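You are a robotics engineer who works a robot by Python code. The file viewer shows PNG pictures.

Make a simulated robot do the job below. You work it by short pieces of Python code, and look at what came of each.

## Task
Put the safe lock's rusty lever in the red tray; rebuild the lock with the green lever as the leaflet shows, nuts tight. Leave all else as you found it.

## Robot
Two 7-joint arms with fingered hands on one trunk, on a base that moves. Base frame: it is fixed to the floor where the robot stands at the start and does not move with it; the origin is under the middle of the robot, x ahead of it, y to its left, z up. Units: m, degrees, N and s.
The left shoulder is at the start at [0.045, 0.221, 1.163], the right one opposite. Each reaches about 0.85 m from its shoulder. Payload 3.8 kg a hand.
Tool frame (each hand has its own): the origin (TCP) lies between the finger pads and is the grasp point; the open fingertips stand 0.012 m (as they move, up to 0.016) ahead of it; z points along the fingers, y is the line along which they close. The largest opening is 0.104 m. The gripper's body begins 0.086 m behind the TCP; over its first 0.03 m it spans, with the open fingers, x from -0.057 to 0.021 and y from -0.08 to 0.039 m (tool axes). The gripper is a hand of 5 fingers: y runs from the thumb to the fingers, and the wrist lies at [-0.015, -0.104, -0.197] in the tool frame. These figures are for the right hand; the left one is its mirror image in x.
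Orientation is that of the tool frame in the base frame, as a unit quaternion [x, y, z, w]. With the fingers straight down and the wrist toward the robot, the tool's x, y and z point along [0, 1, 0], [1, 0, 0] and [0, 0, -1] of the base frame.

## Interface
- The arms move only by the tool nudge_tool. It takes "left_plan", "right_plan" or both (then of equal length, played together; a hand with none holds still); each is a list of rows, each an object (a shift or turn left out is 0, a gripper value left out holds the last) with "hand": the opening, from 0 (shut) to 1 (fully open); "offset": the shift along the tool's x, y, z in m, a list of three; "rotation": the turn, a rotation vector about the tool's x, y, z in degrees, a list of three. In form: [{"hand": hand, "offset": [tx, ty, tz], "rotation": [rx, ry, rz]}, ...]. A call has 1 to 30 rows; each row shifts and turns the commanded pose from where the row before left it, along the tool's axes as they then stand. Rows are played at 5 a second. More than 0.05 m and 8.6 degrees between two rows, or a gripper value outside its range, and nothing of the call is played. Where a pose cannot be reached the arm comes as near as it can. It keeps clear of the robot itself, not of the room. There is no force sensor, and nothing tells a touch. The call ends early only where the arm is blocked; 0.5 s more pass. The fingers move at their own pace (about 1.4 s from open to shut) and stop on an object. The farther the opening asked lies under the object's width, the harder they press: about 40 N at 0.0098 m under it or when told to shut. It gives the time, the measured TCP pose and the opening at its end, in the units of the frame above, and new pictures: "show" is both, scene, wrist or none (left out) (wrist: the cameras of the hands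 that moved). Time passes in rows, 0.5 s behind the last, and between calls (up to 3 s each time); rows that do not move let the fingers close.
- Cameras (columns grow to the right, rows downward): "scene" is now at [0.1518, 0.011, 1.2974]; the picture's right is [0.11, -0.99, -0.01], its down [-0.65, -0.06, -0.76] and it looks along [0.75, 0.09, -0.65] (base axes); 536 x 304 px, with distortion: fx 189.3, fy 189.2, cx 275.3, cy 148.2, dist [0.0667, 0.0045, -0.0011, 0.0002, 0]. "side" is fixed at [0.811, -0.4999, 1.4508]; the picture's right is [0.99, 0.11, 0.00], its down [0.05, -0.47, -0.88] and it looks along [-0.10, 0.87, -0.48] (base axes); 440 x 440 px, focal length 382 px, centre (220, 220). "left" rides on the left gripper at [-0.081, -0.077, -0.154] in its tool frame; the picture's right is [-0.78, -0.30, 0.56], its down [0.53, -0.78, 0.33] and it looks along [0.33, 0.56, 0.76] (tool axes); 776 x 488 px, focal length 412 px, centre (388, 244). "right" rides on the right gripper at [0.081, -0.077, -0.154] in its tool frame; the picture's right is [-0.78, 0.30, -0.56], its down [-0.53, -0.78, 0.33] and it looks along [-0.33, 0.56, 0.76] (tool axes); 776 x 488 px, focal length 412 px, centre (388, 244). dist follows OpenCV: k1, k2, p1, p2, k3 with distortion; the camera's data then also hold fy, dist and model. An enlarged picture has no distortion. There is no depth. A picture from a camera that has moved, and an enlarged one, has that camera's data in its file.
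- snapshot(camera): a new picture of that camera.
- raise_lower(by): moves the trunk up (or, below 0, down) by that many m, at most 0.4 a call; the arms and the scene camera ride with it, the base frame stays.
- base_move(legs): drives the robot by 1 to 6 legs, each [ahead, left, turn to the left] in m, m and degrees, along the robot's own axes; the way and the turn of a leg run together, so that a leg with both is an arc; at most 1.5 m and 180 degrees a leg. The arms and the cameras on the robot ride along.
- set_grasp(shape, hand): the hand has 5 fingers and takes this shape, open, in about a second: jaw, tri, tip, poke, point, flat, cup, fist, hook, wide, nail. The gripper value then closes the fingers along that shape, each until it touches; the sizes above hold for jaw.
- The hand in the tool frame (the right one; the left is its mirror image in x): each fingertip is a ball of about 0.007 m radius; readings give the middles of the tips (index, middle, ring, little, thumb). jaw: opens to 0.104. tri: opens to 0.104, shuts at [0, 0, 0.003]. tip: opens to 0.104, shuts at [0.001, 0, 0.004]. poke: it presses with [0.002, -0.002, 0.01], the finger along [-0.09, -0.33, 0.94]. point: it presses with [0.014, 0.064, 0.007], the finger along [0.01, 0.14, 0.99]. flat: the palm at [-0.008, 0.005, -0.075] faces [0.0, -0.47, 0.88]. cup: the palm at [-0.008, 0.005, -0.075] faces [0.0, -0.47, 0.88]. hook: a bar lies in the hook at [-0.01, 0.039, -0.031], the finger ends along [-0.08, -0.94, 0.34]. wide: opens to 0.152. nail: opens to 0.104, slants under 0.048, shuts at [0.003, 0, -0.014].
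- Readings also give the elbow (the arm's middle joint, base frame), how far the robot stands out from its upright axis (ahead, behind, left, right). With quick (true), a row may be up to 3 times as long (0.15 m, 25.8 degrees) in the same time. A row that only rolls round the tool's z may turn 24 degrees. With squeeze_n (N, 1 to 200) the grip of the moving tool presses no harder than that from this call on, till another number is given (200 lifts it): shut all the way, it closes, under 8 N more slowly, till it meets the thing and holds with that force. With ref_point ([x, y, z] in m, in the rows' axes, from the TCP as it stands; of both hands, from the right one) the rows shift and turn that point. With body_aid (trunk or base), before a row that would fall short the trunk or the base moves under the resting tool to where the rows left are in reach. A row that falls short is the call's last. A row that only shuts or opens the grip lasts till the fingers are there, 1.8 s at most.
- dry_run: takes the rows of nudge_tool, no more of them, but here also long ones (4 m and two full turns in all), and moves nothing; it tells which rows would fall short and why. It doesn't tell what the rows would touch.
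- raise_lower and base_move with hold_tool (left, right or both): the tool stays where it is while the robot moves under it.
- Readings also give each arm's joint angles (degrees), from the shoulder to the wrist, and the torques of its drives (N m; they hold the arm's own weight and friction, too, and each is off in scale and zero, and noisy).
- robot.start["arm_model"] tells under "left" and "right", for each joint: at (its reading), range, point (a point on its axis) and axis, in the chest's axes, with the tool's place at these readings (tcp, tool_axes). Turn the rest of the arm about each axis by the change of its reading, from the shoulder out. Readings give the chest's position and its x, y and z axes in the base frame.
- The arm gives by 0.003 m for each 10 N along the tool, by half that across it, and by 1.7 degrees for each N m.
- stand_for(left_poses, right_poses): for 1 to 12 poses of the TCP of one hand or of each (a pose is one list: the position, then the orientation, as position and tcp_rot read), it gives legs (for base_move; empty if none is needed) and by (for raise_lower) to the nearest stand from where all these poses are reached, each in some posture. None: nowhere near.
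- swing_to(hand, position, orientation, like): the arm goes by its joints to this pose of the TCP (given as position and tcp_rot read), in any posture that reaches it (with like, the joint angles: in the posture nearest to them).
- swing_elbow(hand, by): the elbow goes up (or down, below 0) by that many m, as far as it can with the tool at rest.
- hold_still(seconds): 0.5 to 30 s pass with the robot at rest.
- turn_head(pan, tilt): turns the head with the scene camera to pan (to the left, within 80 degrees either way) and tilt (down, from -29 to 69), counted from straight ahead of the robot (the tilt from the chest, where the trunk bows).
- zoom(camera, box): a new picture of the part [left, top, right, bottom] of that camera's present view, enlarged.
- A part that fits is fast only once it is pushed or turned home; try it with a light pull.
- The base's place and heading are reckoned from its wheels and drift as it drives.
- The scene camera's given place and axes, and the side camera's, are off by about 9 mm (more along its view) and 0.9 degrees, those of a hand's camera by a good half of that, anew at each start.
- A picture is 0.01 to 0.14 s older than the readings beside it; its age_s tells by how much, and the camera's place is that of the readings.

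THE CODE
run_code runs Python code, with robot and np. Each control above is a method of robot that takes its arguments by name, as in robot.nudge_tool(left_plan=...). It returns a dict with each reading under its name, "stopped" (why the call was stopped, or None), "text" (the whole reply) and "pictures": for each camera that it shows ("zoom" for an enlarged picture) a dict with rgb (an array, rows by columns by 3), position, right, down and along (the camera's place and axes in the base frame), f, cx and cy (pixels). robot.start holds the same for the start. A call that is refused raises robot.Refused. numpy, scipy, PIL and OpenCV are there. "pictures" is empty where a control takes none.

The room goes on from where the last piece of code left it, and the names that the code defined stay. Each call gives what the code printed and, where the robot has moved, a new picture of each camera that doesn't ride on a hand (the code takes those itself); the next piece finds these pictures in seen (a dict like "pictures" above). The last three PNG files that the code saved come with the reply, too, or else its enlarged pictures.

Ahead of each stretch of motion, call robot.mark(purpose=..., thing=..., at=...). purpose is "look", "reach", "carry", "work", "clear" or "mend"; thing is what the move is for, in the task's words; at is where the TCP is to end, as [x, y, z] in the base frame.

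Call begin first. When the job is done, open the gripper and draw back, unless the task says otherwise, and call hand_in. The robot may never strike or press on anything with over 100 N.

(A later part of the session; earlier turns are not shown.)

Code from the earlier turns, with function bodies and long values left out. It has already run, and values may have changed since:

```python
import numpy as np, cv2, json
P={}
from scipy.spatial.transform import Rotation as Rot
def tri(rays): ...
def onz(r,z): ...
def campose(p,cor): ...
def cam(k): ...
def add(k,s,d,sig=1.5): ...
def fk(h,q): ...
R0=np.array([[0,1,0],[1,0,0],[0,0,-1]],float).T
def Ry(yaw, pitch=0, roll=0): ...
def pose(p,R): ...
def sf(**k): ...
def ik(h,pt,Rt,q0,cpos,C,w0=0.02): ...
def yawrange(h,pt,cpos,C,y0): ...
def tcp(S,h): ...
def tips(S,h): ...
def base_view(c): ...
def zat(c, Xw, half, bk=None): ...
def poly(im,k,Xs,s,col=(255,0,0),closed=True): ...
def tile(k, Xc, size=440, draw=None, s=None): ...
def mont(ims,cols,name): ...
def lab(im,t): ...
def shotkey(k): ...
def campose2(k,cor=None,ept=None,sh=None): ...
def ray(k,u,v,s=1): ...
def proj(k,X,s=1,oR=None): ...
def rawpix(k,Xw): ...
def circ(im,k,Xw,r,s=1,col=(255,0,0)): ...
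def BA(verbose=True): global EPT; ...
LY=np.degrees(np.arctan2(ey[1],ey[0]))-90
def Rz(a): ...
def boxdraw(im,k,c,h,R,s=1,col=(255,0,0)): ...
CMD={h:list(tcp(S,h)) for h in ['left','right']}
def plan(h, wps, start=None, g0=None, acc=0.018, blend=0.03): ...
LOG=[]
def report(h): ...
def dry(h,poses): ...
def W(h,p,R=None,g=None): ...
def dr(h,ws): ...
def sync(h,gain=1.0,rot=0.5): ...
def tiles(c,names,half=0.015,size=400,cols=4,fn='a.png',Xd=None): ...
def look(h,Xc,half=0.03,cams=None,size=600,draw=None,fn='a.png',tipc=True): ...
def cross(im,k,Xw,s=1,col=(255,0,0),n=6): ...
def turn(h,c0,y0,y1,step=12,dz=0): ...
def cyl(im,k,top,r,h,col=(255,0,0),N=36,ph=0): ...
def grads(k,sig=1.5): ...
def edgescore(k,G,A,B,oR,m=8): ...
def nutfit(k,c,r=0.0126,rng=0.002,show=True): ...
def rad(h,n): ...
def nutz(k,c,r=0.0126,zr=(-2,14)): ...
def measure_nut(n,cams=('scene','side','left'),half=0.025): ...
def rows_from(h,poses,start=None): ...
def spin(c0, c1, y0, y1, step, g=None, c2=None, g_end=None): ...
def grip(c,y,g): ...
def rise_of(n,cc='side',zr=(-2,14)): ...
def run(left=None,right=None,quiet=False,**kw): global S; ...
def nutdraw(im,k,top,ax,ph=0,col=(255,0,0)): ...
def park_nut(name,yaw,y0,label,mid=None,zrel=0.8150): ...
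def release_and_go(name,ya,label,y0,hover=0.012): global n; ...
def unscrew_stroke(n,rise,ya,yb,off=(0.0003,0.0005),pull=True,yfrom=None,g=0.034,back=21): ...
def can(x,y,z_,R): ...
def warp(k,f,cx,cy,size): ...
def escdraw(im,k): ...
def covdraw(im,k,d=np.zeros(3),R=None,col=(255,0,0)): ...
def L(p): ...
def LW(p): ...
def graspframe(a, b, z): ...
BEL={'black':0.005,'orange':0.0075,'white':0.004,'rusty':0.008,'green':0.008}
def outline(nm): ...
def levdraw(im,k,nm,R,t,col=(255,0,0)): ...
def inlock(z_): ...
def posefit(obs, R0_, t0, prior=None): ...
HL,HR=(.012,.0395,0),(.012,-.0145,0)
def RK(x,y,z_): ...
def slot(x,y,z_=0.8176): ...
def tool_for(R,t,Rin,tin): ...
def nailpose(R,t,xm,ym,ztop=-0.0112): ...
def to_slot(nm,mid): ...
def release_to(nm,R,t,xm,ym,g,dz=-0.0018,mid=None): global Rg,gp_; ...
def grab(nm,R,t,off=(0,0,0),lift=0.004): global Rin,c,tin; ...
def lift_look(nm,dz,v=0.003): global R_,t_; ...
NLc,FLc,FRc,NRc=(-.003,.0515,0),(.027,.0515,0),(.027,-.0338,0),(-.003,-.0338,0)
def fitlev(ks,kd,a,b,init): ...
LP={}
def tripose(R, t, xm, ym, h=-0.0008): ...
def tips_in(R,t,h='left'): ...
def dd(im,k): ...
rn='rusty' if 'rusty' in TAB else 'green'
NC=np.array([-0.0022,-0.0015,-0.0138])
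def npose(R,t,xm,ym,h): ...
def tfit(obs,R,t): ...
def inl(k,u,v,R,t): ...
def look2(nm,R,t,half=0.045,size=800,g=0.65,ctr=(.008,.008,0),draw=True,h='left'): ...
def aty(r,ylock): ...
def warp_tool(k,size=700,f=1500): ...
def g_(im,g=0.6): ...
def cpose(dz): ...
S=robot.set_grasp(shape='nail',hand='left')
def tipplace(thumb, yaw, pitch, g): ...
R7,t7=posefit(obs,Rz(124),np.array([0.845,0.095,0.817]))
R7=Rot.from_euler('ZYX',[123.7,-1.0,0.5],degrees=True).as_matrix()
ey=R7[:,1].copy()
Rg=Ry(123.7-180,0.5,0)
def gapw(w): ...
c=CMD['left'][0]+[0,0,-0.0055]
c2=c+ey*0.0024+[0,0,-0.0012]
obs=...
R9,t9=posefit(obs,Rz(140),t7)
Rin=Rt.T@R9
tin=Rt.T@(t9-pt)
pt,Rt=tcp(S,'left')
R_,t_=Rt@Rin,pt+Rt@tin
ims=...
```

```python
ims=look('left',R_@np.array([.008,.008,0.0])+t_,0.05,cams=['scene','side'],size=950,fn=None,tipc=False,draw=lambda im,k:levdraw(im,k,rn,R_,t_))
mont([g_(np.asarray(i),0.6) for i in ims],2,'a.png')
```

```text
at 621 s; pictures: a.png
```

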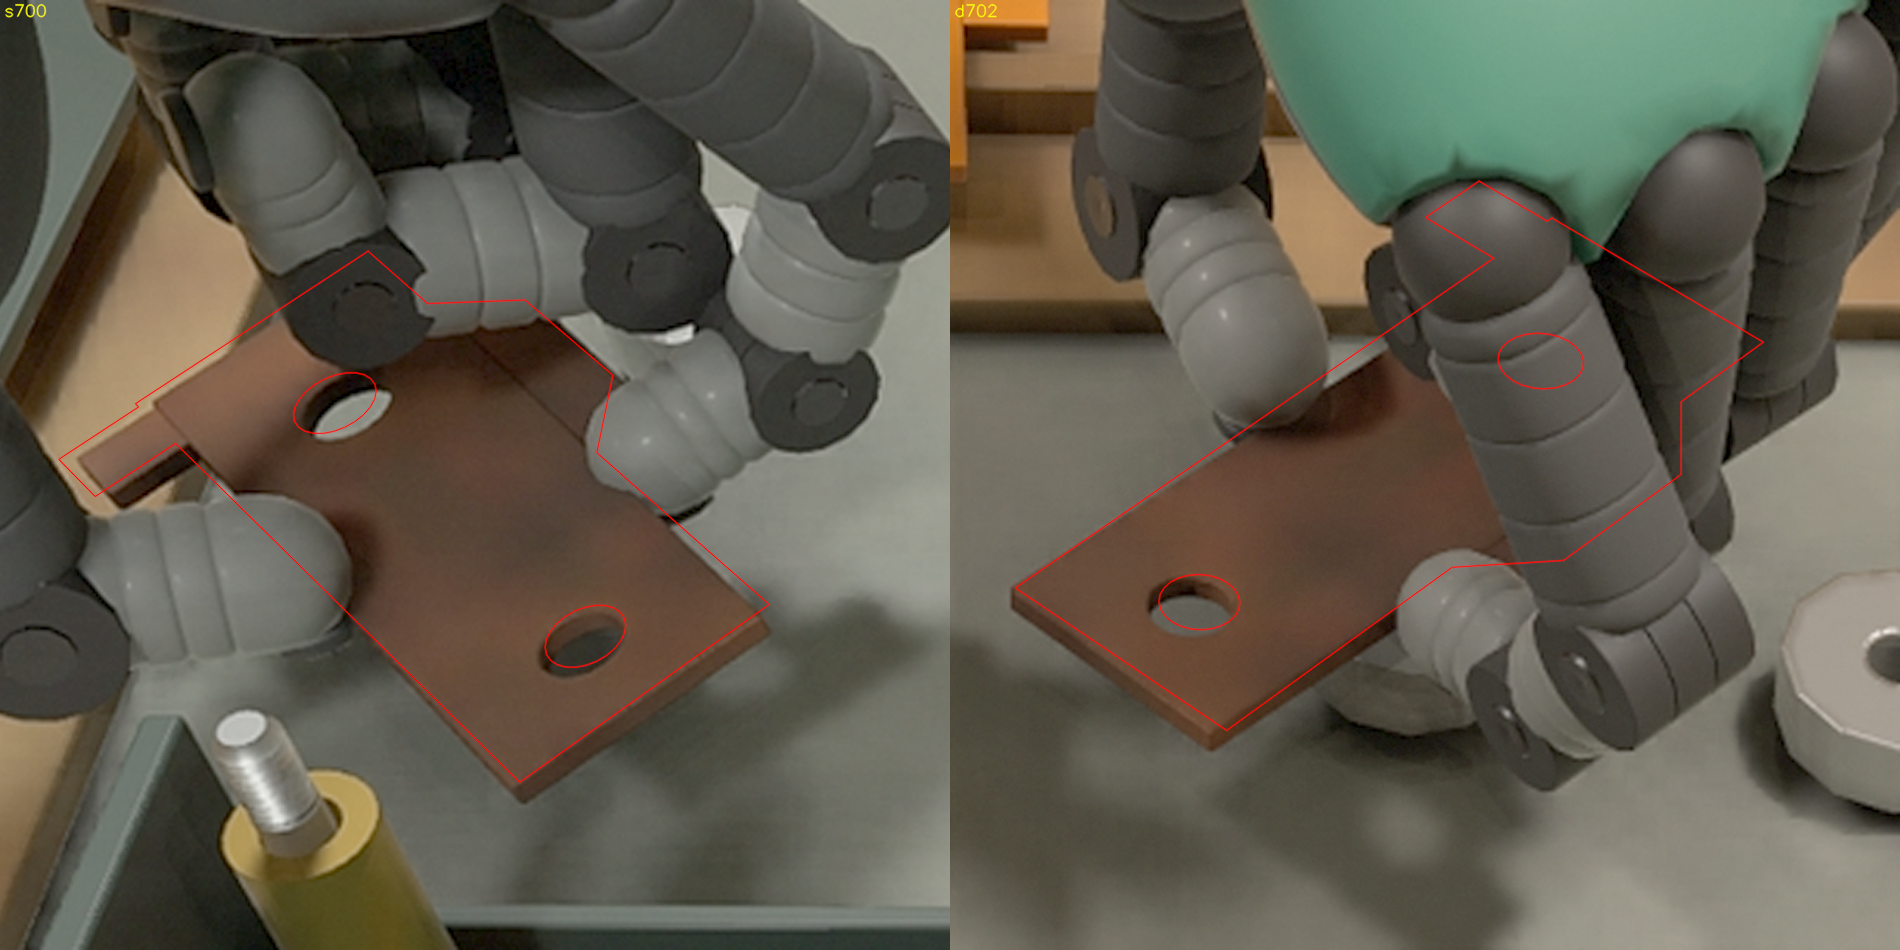

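```python
def over_tray(ctr,yaw,pit,z):
    Rt=Ry(yaw,pit,0); lc=Rin@np.array([.0105,.0088,0])+tin
    return np.array([ctr[0],ctr[1],z])-Rt@lc,Rt
for pit in (0,4,8,12):
    pT,RT=over_tray((1.112,-0.130),-10.5,pit,0.814)
    r=robot.dry_run(left_plan=rows_from('left',[(np.array([0.95,-0.05,0.85]),Ry(-25,3,0),None),(pT+[0,0,.04],RT,None),(pT,RT,None)]))
    print(pit,np.round(pT,4),r['text'][:100].replace('\n',' '))
    if 'every row' in r['text']: break
robot.mark(purpose='carry',thing='rusty lever',at=pT.tolist())
c=CMD['left'][0].copy()
ps=plan('left',[([c[0]+0.004,c[1]-0.006,0.847],None,None,0.012),([0.96,-0.075,0.85],Ry(-25,pit/2,0),None,0.03),(pT+[0,0,.034],RT,None,0.025)],blend=0.025); print(len(ps))
run(left=ps); gapw(30)
pt,Rt=tcp(S,'left'); R_,t_=Rt@Rin,pt+Rt@tin
def traydraw(im,k):
    poly(im,k,np.array([[1.1788,-0.0731,.8273],[1.1904,-0.178,.8273],[1.0569,-0.1848,.8273],[1.0474,-0.0811,.8273]]),1,(0,255,0)); levdraw(im,k,rn,R_,t_,(0,255,255))
ims=look('left',np.array([1.115,-0.13,0.83]),0.095,cams=['scene','left'],size=900,fn=None,tipc=False,draw=traydraw)
mont([g_(np.asarray(i),0.7) for i in ims],2,'a.png')
```

```text
0 [ 1.1126 -0.1334  0.8006] every row is in reach left fingertips at the last pose, as now bent (base frame): [[1.132, -0.138, 0
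17
left t=626.7 cmd=[ 1.1126 -0.1334  0.8346] err_mm=[0.3 2.3 1.5] err_deg=[-0.18 -0.15 -0.05] w=0.0255 q=[113.0, -14.5, -79.0, 11.3, 69.9, -59.2, 17.9] tq=[20.47, 0.67, 2.09, 1.24, -0.34, 0.78, 0.22] stopped=None
tip distance - width 10.9 w 0.0255
at 627 s; pictures: scene, side, a.png
```

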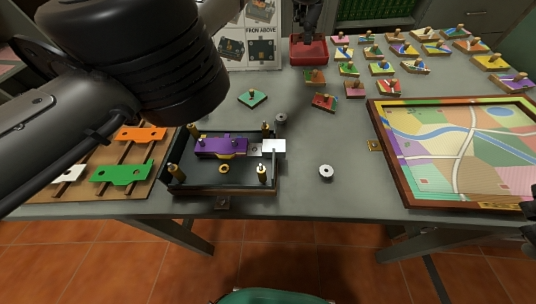

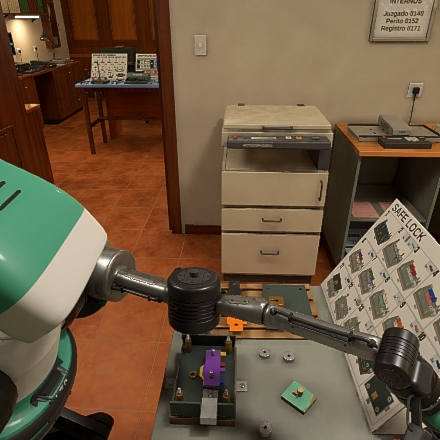

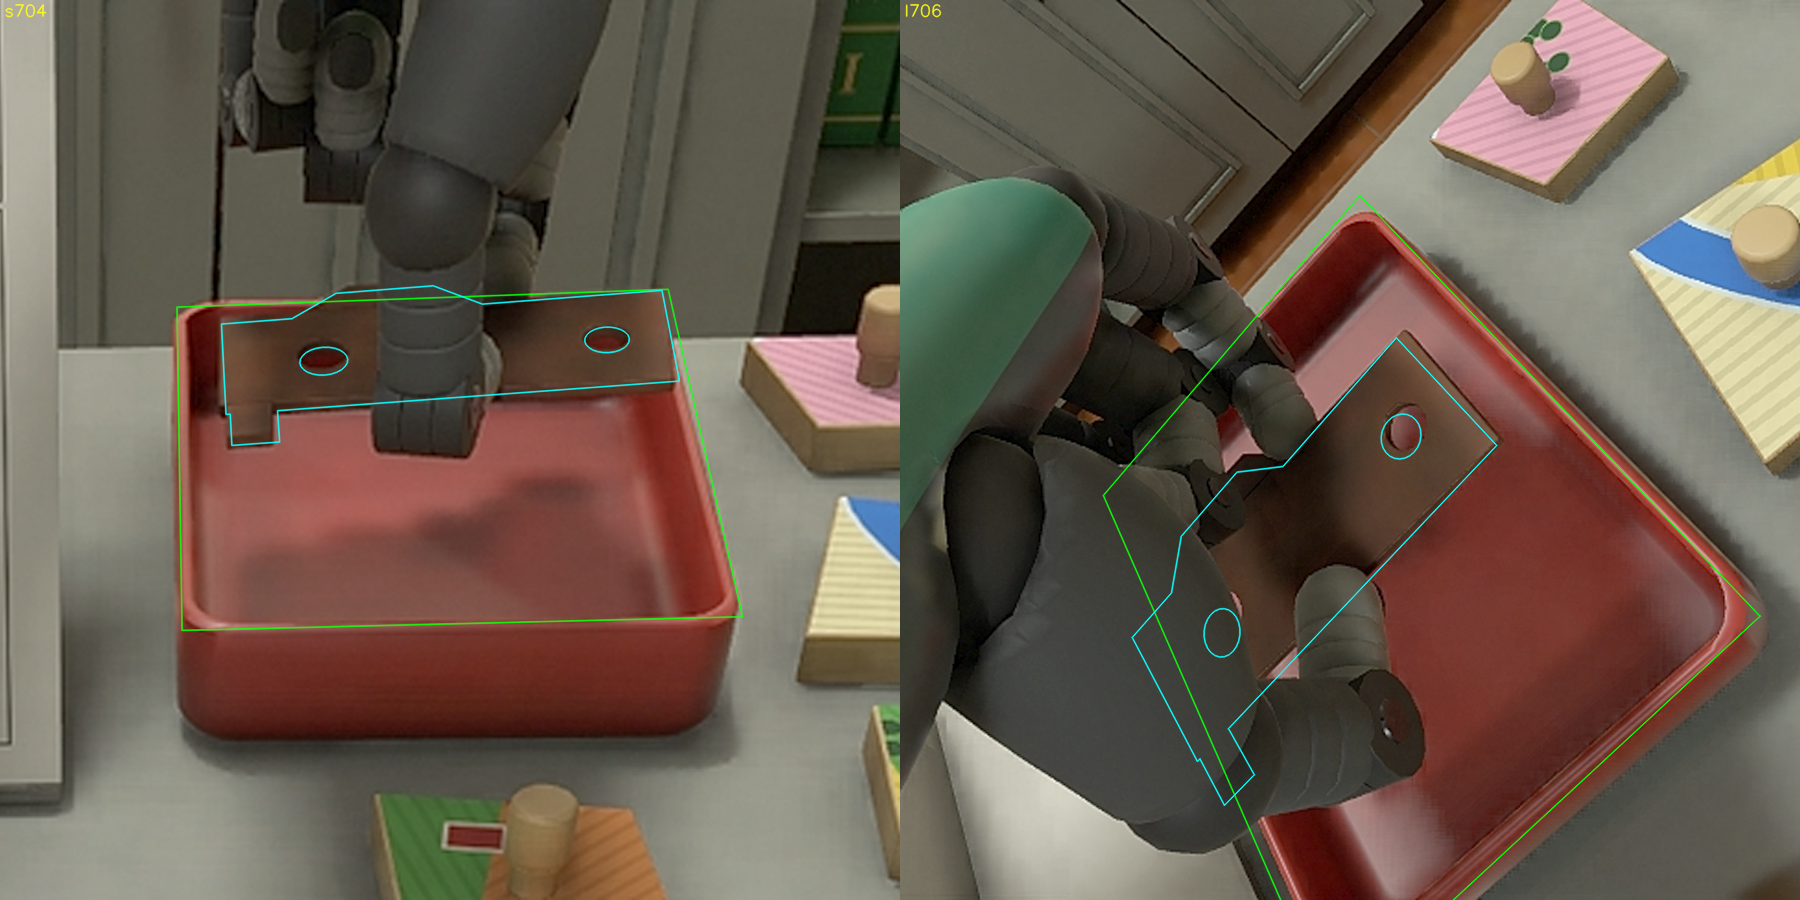

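```python
p_=pT+[0.0035,-0.001,-0.001]
run(left=plan('left',[(p_+[0,0,.012],RT,None,0.012),(p_,RT,None,0.005)],blend=0.004)); gapw(30)
robot.mark(purpose='clear',thing='rusty lever',at=[0.90,-0.03,0.89])
run(left=[W('left',p_,RT,0.037),W('left',p_,RT,0.037)]+plan('left',[(p_+[-0.002,0,.045],RT,0.037,0.015),([1.02,-0.125,0.875],RT,0.04,0.04),([0.88,-0.01,0.89],Ry(0,0,0),0.046,0.045)],blend=0.02))
k=zat('scene',np.array([1.115,-0.13,0.82]),0.10); mont([lab(g_(tile(k,None,800),0.7),k)],1,'a.png')
```

```text
left t=629.3 cmd=[ 1.1161 -0.1344  0.7996] err_mm=[-0.9  2.  36.2] err_deg=[-0.1  -0.23 -0.05] w=0.0246 q=[113.0, -14.5, -79.0, 11.4, 69.8, -59.1, 17.9] tq=[20.57, 0.89, 2.45, 0.87, -0.25, 0.7, 0.17] stopped=None
tip distance - width 9.7 w 0.0246
left t=633.5 cmd=[ 0.88 -0.01  0.89] err_mm=[-2.5  1.4 35. ] err_deg=[-0.   -0.16  0.24] w=0.0447 q=[126.8, 44.9, -85.8, 115.3, 72.7, -87.2, 70.7] tq=[14.27, -0.2, 9.4, -3.28, -0.71, 0.21, 0.13] stopped=None
at 634 s; pictures: scene, side, a.png
```

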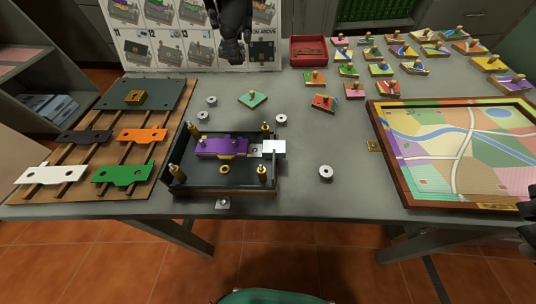

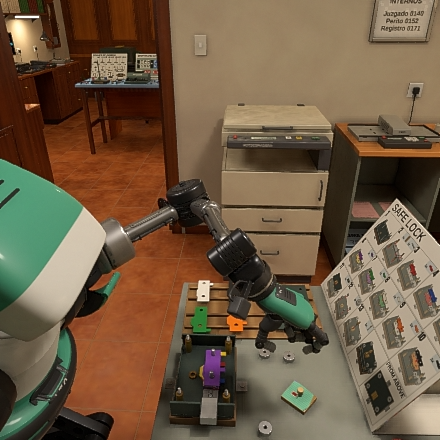

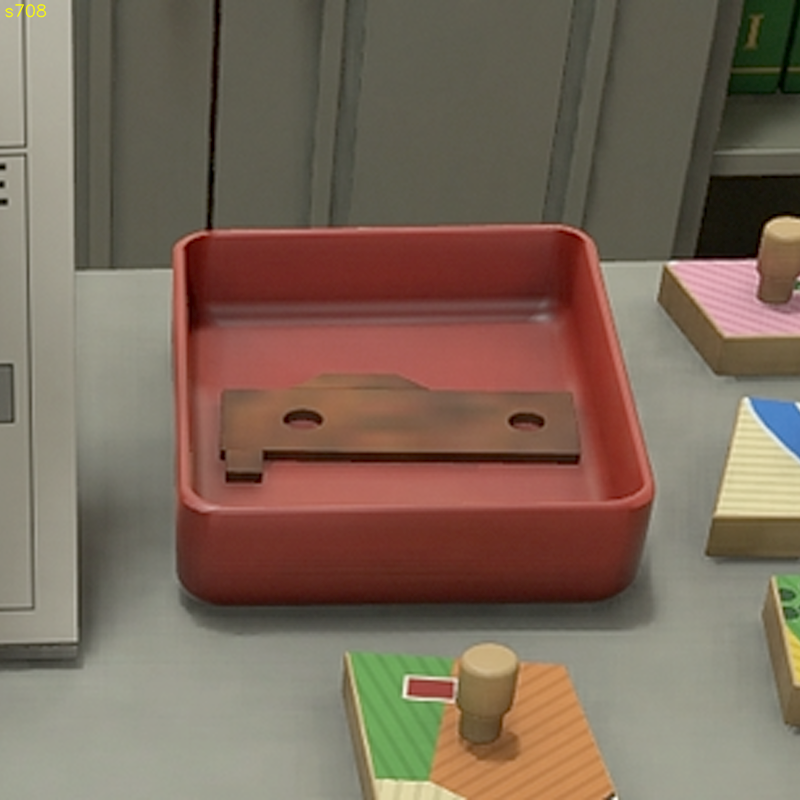

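```python
CMD['left'][0]=CMD['left'][0]+[-0.0035,0.001,0.035]
_run0=run
def run(left=None,right=None,tol=0.008,**kw):
    global S
    pl={h:list(x) for h,x in (('left',left),('right',right)) if x}
    N=max(len(x) for x in pl.values())
    for h in pl: pl[h]+=[pl[h][-1]]*(N-len(pl[h]))
    nch=int(np.ceil(N/30)); sz=int(np.ceil(N/nch))
    for i in range(0,N,sz):
        _run0(**{h:pl[h][i:i+sz] for h in pl},**kw)
        for h in pl:
            p,R=tcp(S,h)
            if np.linalg.norm(p-CMD[h][0])>tol or np.degrees(np.linalg.norm(Rot.from_matrix(R@CMD[h][1].T).as_rotvec()))>3.5:
                print(S['text'][:600]); raise RuntimeError('off the commanded pose')
Rgr,tgr=LP['green']
gp_,Rg=npose(Rz(6.0),np.array([tgr[0],tgr[1],0.8176]),0.00825,0.0035,0.0015); print(gp_)
robot.mark(purpose='reach',thing='green lever',at=gp_.tolist())
S=robot.raise_lower(by=0.23,hold_tool='left'); print(S['chest position'],S['trunk travel left (down, up)'],S['stopped']); report('left'); CMD['right']=list(tcp(S,'right')); print(CMD['right'][0])
ims=look('left',Rgr@np.array([.008,.008,0])+tgr,0.055,cams=['scene','side'],size=900,fn=None,tipc=False,draw=lambda im,k:levdraw(im,k,'green',Rgr,tgr))
mont([g_(np.asarray(i),0.8) for i in ims],2,'a.png')
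```

```text
[0.6851 0.1747 0.8053]
[0.3085, -0.0996, 1.2494] [-0.32, 0.136] None
left t=637.6 cmd=[ 0.8765 -0.009   0.925 ] err_mm=[ 1.2  0.3 -0.4] err_deg=[ 0.08 -0.24  0.16] w=0.0447 q=[91.5, 35.4, -108.9, 97.0, 47.2, -58.3, 80.2] tq=[15.57, 0.32, 9.28, -1.13, -0.79, 0.26, 0.21] stopped=None
[ 0.6191 -0.3605  1.0779]
at 638 s; pictures: scene, side, a.png
```

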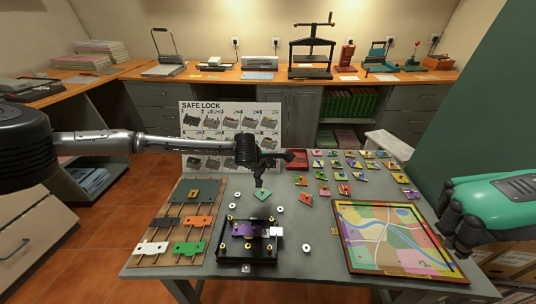

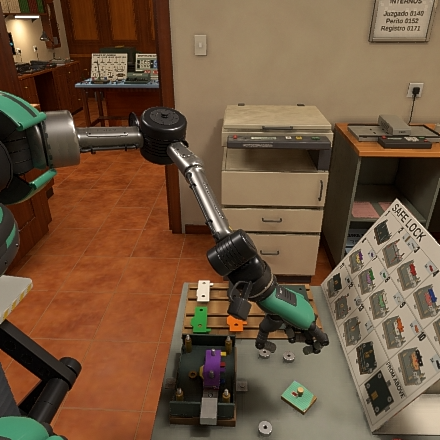

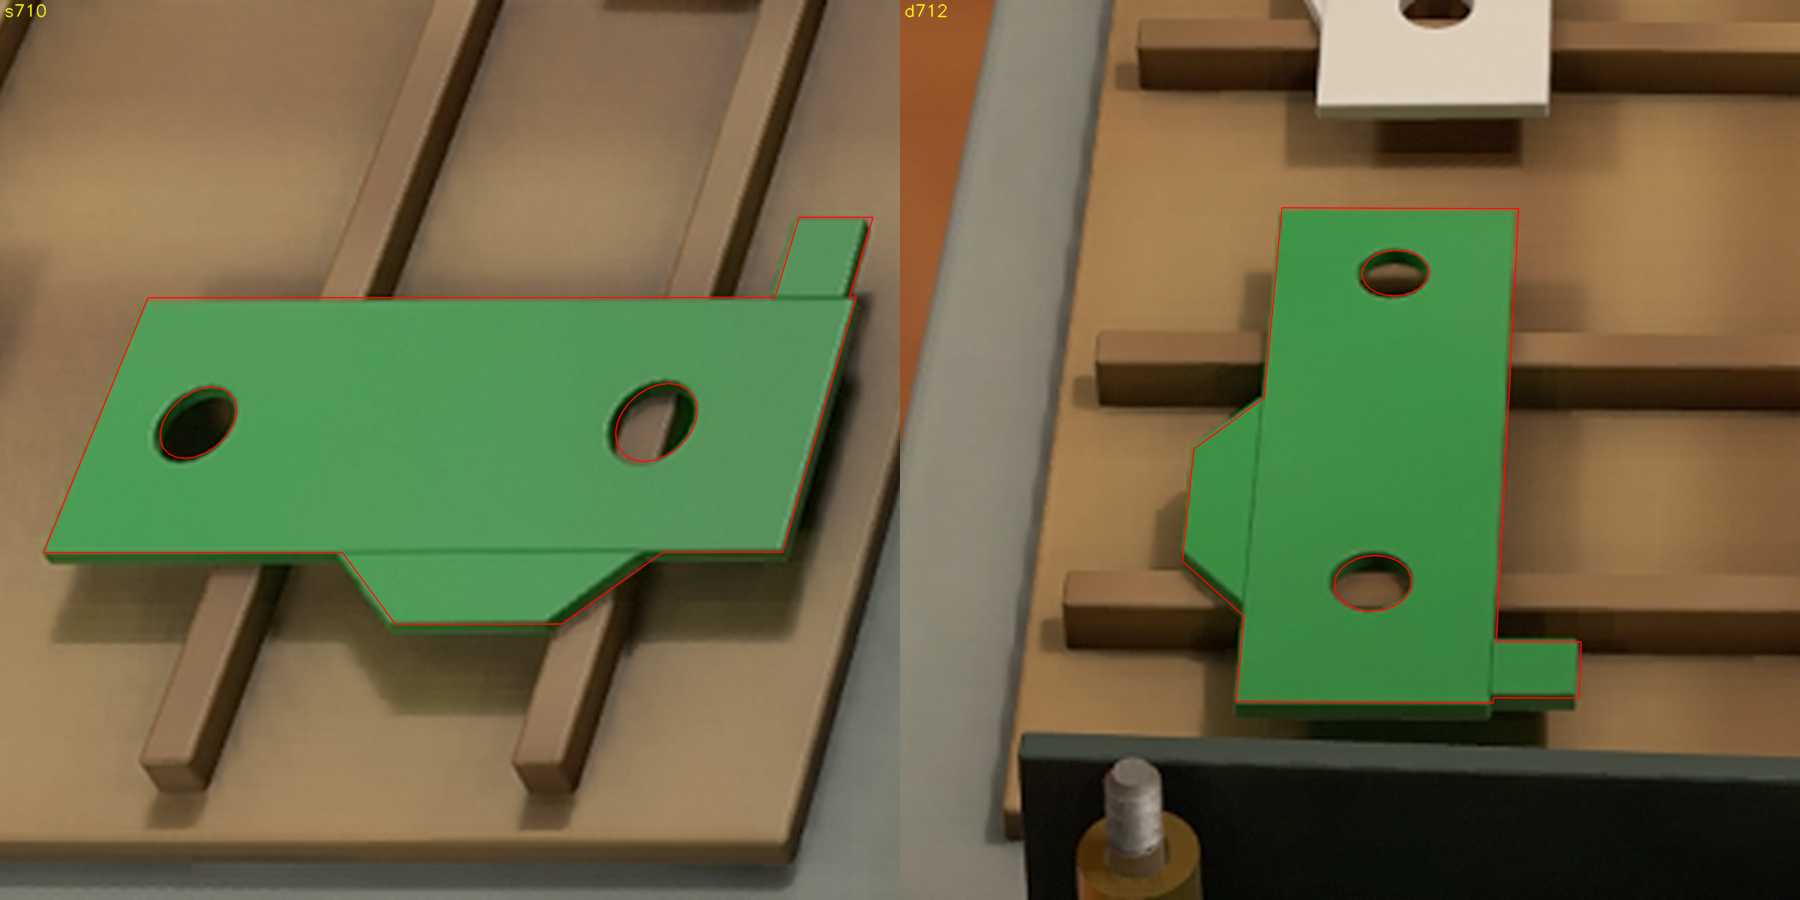

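```python
def npose2(R,t,xm,ym,h,pit=0.6):
    yaw=np.degrees(np.arctan2(R[1,0],R[0,0])); Rt=Ry(yaw,pit,0); return R@np.array([xm,ym,h])+t-Rt@NC,Rt
Rgr=Rz(6.0); tgr=np.array([0.676,0.168,0.818]); tgr[:2]=LP['green'][1][:2]
gp_,Rg=npose2(Rgr,tgr,0.00825,0.003,0.0006)
ps=plan('left',[([0.72,0.15,0.89],Rg,0.048,0.045),(gp_+[0,0,.03],Rg,None,0.03),(gp_,Rg,None,0.007)],blend=0.02)
run(left=ps); tips_in(Rgr,tgr)
ims=look('left',Rgr@np.array([.008,.005,0])+tgr,0.045,cams=['scene','side','left'],size=660,fn=None,draw=lambda im,k:levdraw(im,k,'green',Rgr,tgr))
mont([g_(np.asarray(i),0.65) for i in ims],3,'a.png')
```

```text
left t=643.1 cmd=[0.6853 0.1742 0.8048] err_mm=[ 0.3  1.3 -0.2] err_deg=[-0.19 -0.06  0.16] w=0.048 q=[74.1, 75.5, -121.0, 124.4, 5.3, -50.3, 98.9] tq=[7.96, 2.61, 6.64, 2.47, -0.73, 0.01, 0.2] stopped=None
tips in lever frame [[41.2, 5.2, 0.8], [-21.3, 5.8, 0.1]]
at 644 s; pictures: scene, side, a.png
```

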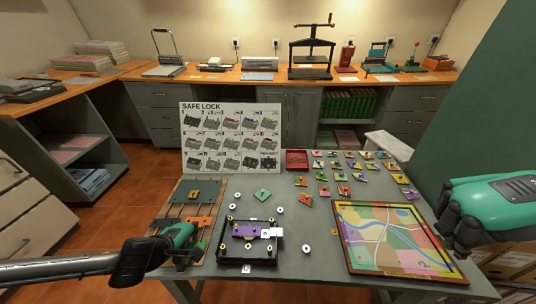

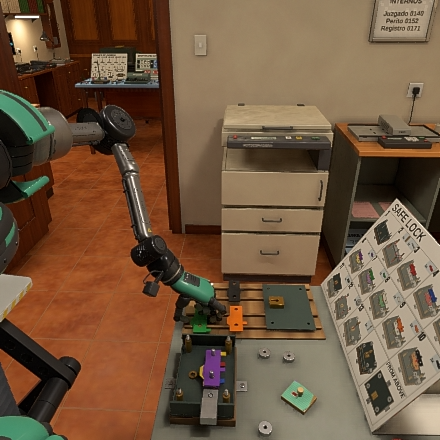

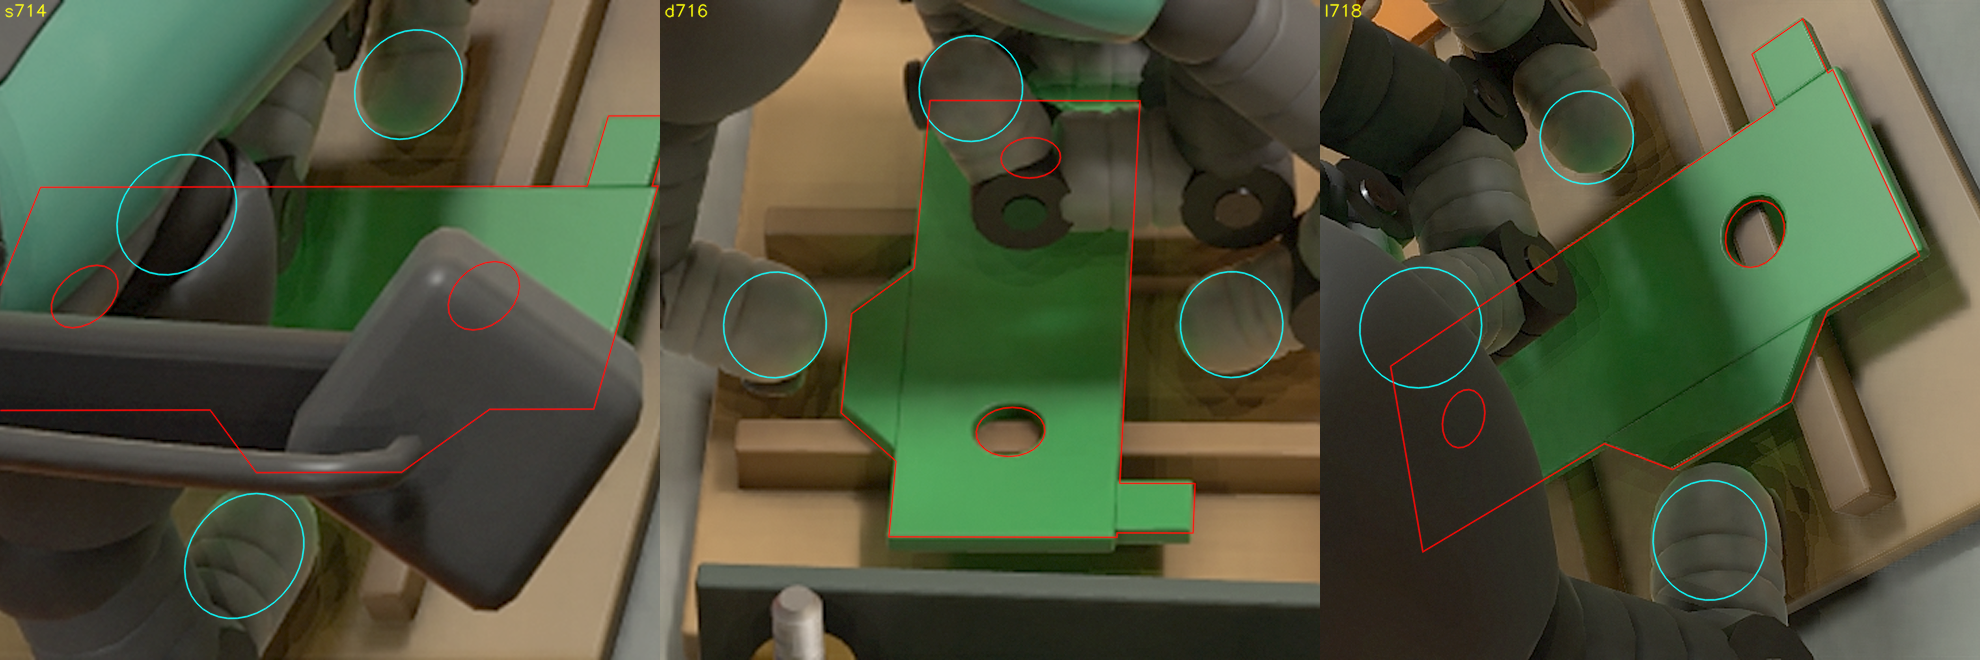

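```python
c=CMD['left'][0]+[-0.0003,-0.0006,0]
run(left=[W('left',c,Rg,0.0),W('left',c,Rg,0.0),W('left',c,Rg,0.0)],squeeze_n=12); gapw(37.5); tips_in(Rgr,tgr)
pt,Rt=tcp(S,'left'); pt=(pt+CMD['left'][0])/2; Rin=Rt.T@Rgr; tin=Rt.T@(tgr-pt)
seat=inlock(0.848); pp,Rp=tool_for(*seat,Rin,tin)
robot.mark(purpose='carry',thing='green lever',at=pp.tolist())
run(left=plan('left',[(c+[0,0,.013],None,None,0.005)])); gapw(37.5)
pt,Rt=tcp(S,'left'); R_,t_=Rt@Rin,pt+Rt@tin
look2('green',R_,t_,half=0.05,size=900,g=0.7)
```

```text
left t=647.1 cmd=[0.685  0.1736 0.8048] err_mm=[0.1 0.5 1.1] err_deg=[-0.18 -0.22  0.08] w=0.0314 q=[74.2, 75.5, -120.9, 124.6, 5.4, -50.5, 98.8] tq=[7.91, 2.9, 5.99, 2.3, -0.48, 0.11, 0.13] stopped=None
tip distance - width 10.4 w 0.0314
tips in lever frame [[32.1, 2.8, 1.6], [-15.8, 3.5, 2.1]]
left t=648.2 cmd=[0.685  0.1736 0.8178] err_mm=[-0.4  1.4  0.2] err_deg=[-0.18 -0.22 -0.  ] w=0.0313 q=[75.2, 77.3, -120.3, 126.6, 7.2, -50.9, 96.6] tq=[8.58, 2.77, 7.26, 2.87, -0.62, 0.03, 0.14] stopped=None
tip distance - width 9.5 w 0.0313
at 648 s; pictures: scene, side, a.png
```

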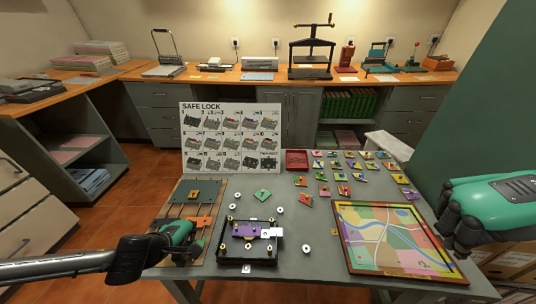

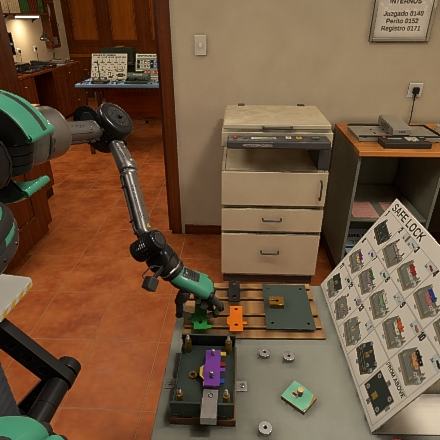

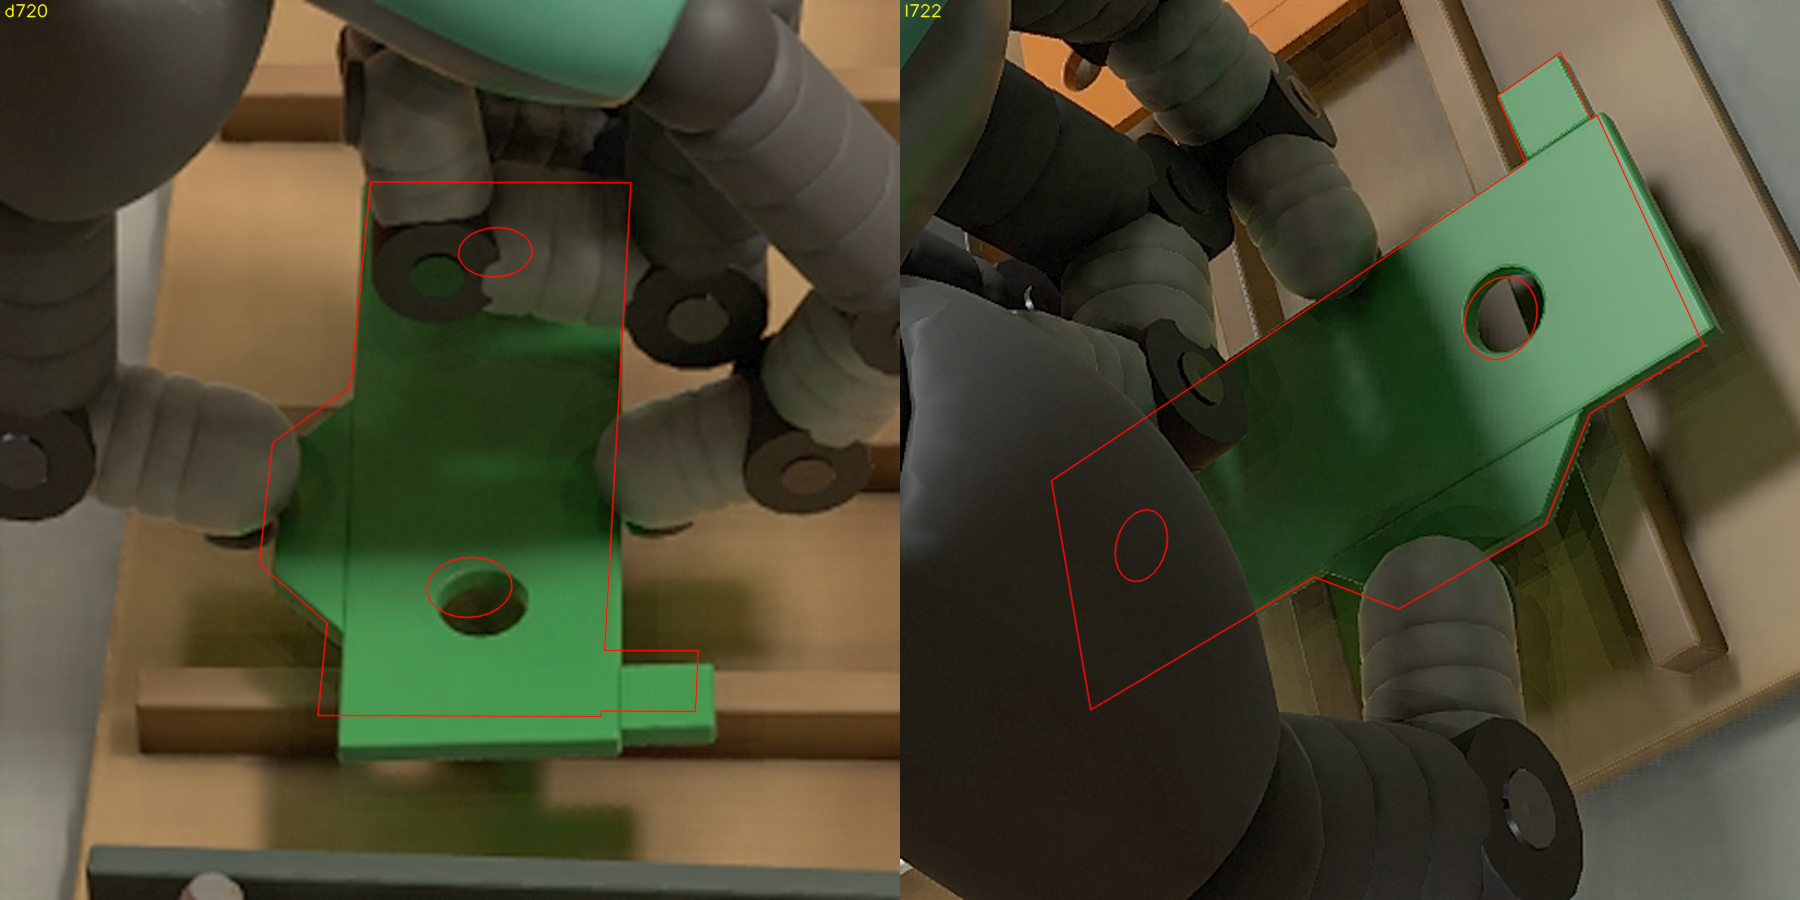

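```python
obs=[(NRc,'d720',340,745),(FRc,'d720',617,739),(HR,'d720',482,601),((.037,-.024,0),'d720',712,663),((.037,-.033,0),'d720',713,729),((-.0105,-.011,0),'d720',274,575),((-.003,.017,0),'d720',354,402),
(FRc,'l722',705,113),(NRc,'l722',811,329),(HR,'l722',604,308),((.037,-.024,0),'l722',600,97),((.037,-.033,0),'l722',661,58),((-.003,-.020,0),'l722',681,411),((-.0105,-.011,0),'l722',638,515),((-.003,.017,0),'l722',423,571)]
Rf,tf=posefit(obs,R_,t_); print(np.round((tf-t_)*1000,1),Rot.from_matrix(Rf).as_euler('ZYX',degrees=True)); tips_in(Rf,tf)
pt,Rt=tcp(S,'left'); Rin=Rt.T@Rf; tin=Rt.T@(tf-pt)
def pinsdraw(im,k):
    for y_ in (.0395,-.0145):
        th=np.linspace(0,2*np.pi,20,endpoint=False); poly(im,k,np.array([LW([.012+.003*np.cos(a),y_+.003*np.sin(a),.8588]) for a in th]),1,(0,255,255))
def carry_to_pins(nm,mid):
    global R_,t_
    pp,Rp=tool_for(*inlock(0.8588+0.003+0.003),Rin,tin); c=CMD['left'][0].copy(); print(np.round(pp,4),np.round(Rot.from_matrix(Rp@R0.T).as_euler('ZYX',degrees=True),1))
    assert abs(Rot.from_matrix(Rp@R0.T).as_euler('ZYX',degrees=True)[1:]).max()<7
    run(left=plan('left',[([c[0]+.002,c[1]-.004,.878],None,None,0.018),(mid,Rp,None,0.03),(pp+[0,0,.024],Rp,None,0.025),(pp,Rp,None,0.008)],blend=0.012)); gapw(30+BEL[nm]*1000)
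    pt,Rt=tcp(S,'left'); R_,t_=Rt@Rin,pt+Rt@tin; print('lever in lock frame',np.round(L(t_)*1000,1))
    ims=look('left',R_@np.array([.010,.008,0])+t_,0.05,cams=['side','left'],size=900,draw=lambda im,k:(levdraw(im,k,nm,R_,t_),pinsdraw(im,k)),tipc=False,fn=None)
    mont([g_(np.asarray(i),0.65) for i in ims],2,'a.png')
carry_to_pins('green',[0.712,0.09,0.88])
```

```text
res [ -3. -11.   2.  -5.   2.   1.   2.   4.   1.  -0.   3.   3.   4.  -6.  -5.   3.  -4.   7.   1.   6.   1.   2.   2.  -2.  14.  -7.  11.  -5.  -3.
   0.]
[ 1.2  0.2 -1.8] [7.2031 1.0642 1.5674]
tips in lever frame [[29.9, 2.3, 4.2], [-17.1, 3.7, 2.9]]
[0.7332 0.0137 0.854 ] [ 2.6 -1.9 -1.7]
left t=653.5 cmd=[0.7332 0.0137 0.854 ] err_mm=[-0.1  0.3 -0.4] err_deg=[-0.15 -0.25  0.15] w=0.0312 q=[77.9, 48.8, -112.6, 123.0, 19.2, -68.7, 101.6] tq=[12.46, 1.71, 8.23, 2.61, -0.95, 0.0, 0.17] stopped=None
tip distance - width 9.0 w 0.0312
lever in lock frame [ -0.1   0.3 864.3]
at 654 s; pictures: scene, side, a.png
```

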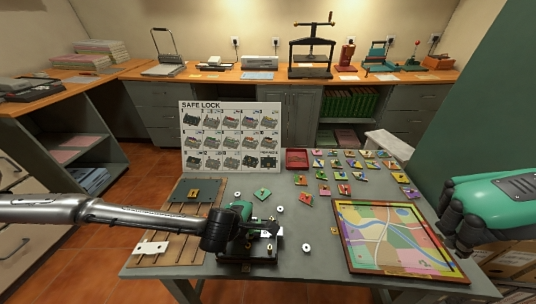

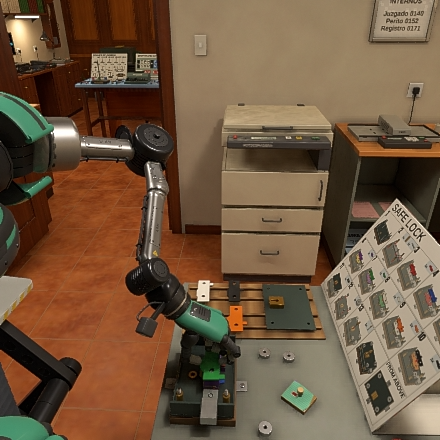

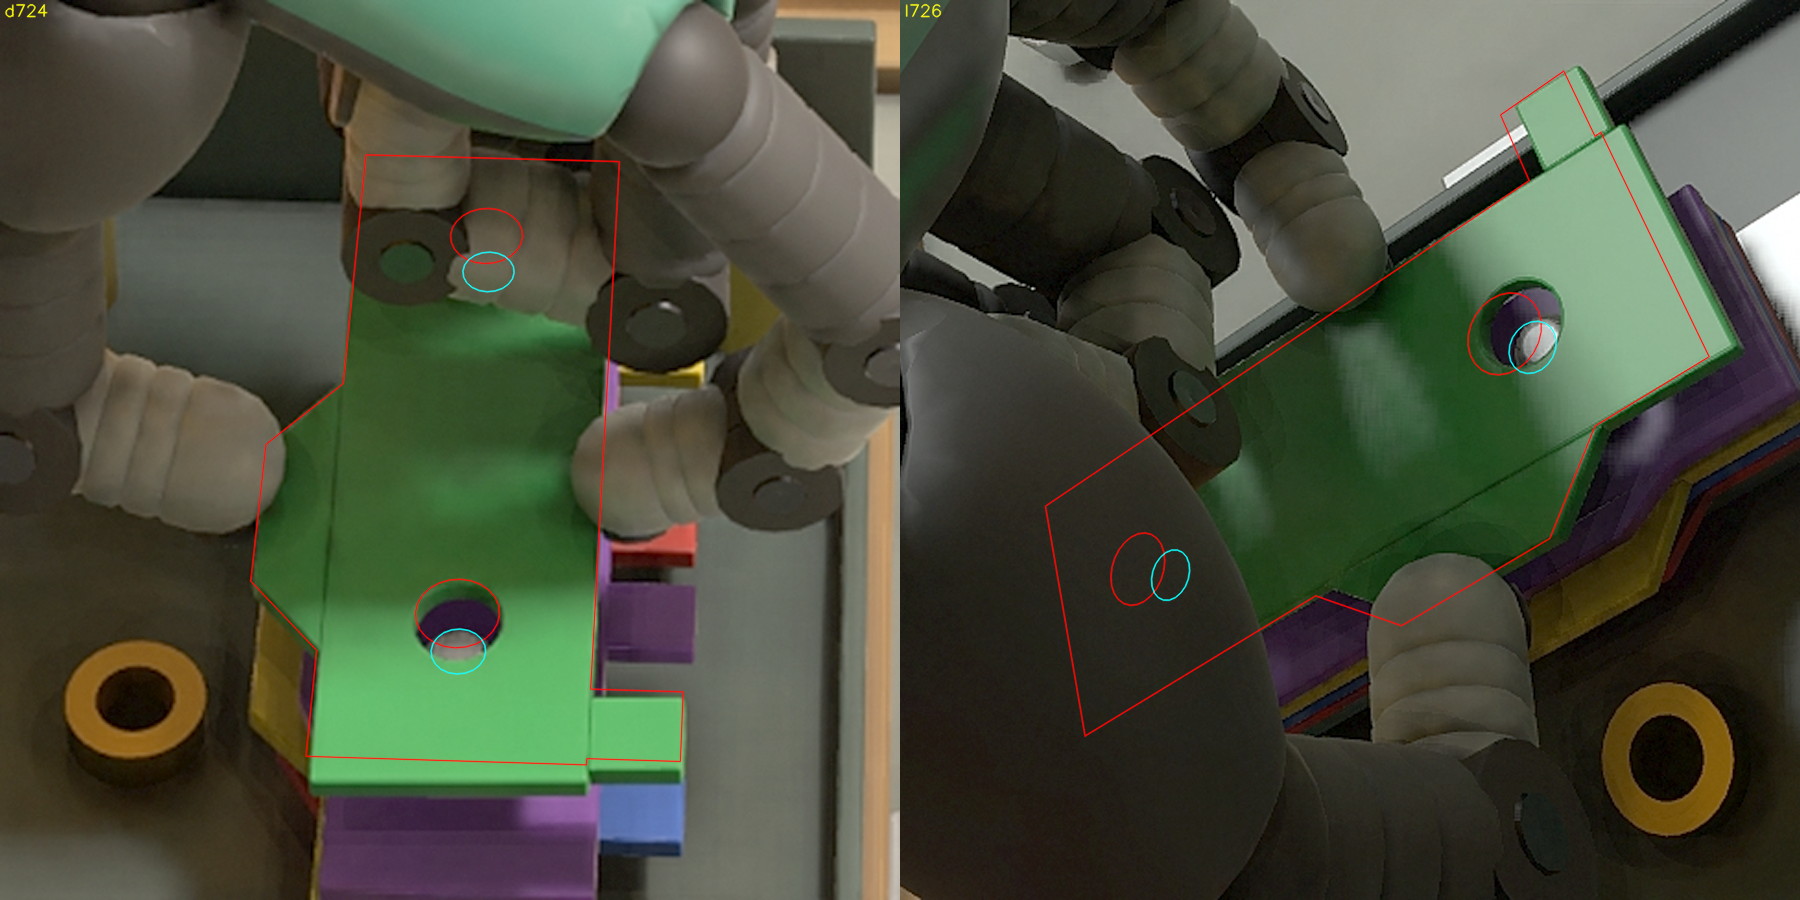

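```python
def levfit(ks,side,kl,left,pinuv=None,init=None):
    d=np.zeros(2)
    if pinuv is not None: d=proj(kl,LW([.012,-.0145,.8588]))-np.array(pinuv); print('pin offset px',np.round(d,1))
    obs=[(m,ks,u,v) for m,u,v in side]+[(m,kl,u+d[0],v+d[1]) for m,u,v in left]
    Rf,tf=posefit(obs,*(init or (R_,t_)))
    print('euler',np.round(Rot.from_matrix(Rz(-LY)@Rf).as_euler('ZYX',degrees=True),1),'holeL-pin',np.round((L(Rf@np.array(HL)+tf)-[.012,.0395,.8618])*1000,1),'holeR-pin',np.round((L(Rf@np.array(HR)+tf)-[.012,-.0145,.8618])*1000,1))
    return Rf,tf
Rf,tf=levfit('d724',[(NRc,309,783),(FRc,587,783),(HR,459,622),((.037,-.024,0),683,697),((.037,-.033,0),682,769),((-.0105,-.011,0),254,587),((-.003,.017,0),343,385)],
 'l726',[(FRc,724,126),(NRc,839,347),(HR,621,320),((.037,-.024,0),615,104),((.037,-.033,0),679,67),((-.003,-.020,0),700,427),((-.0105,-.011,0),654,538),((-.003,.017,0),430,590)],(637,342))
ims=[]
for k in ('d724','l726'):
    im=g_(np.asarray(P[k]['rgb']).astype(np.uint8).copy(),0.6); levdraw(im,k,'green',Rf,tf); ims.append(im)
mont(ims,2,'a.png')
```

```text
pin offset px [-5.   4.7]
res [ -3.  -7.  -1.  -4.  -2.   1.  -0.   4.  -2.   5.   1.   7.  -0.  -0.  -7.   2. -10.   7.  -3.   6.  -2.   3.  -1.  -2.  12.  -6.  10. -10.  -8.
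  -4.]
euler [-0.  -2.1  3. ] holeL-pin [-0.  -0.5  4.8] holeR-pin [ 0.  -0.5  1.9]
at 654 s; pictures: a.png
```

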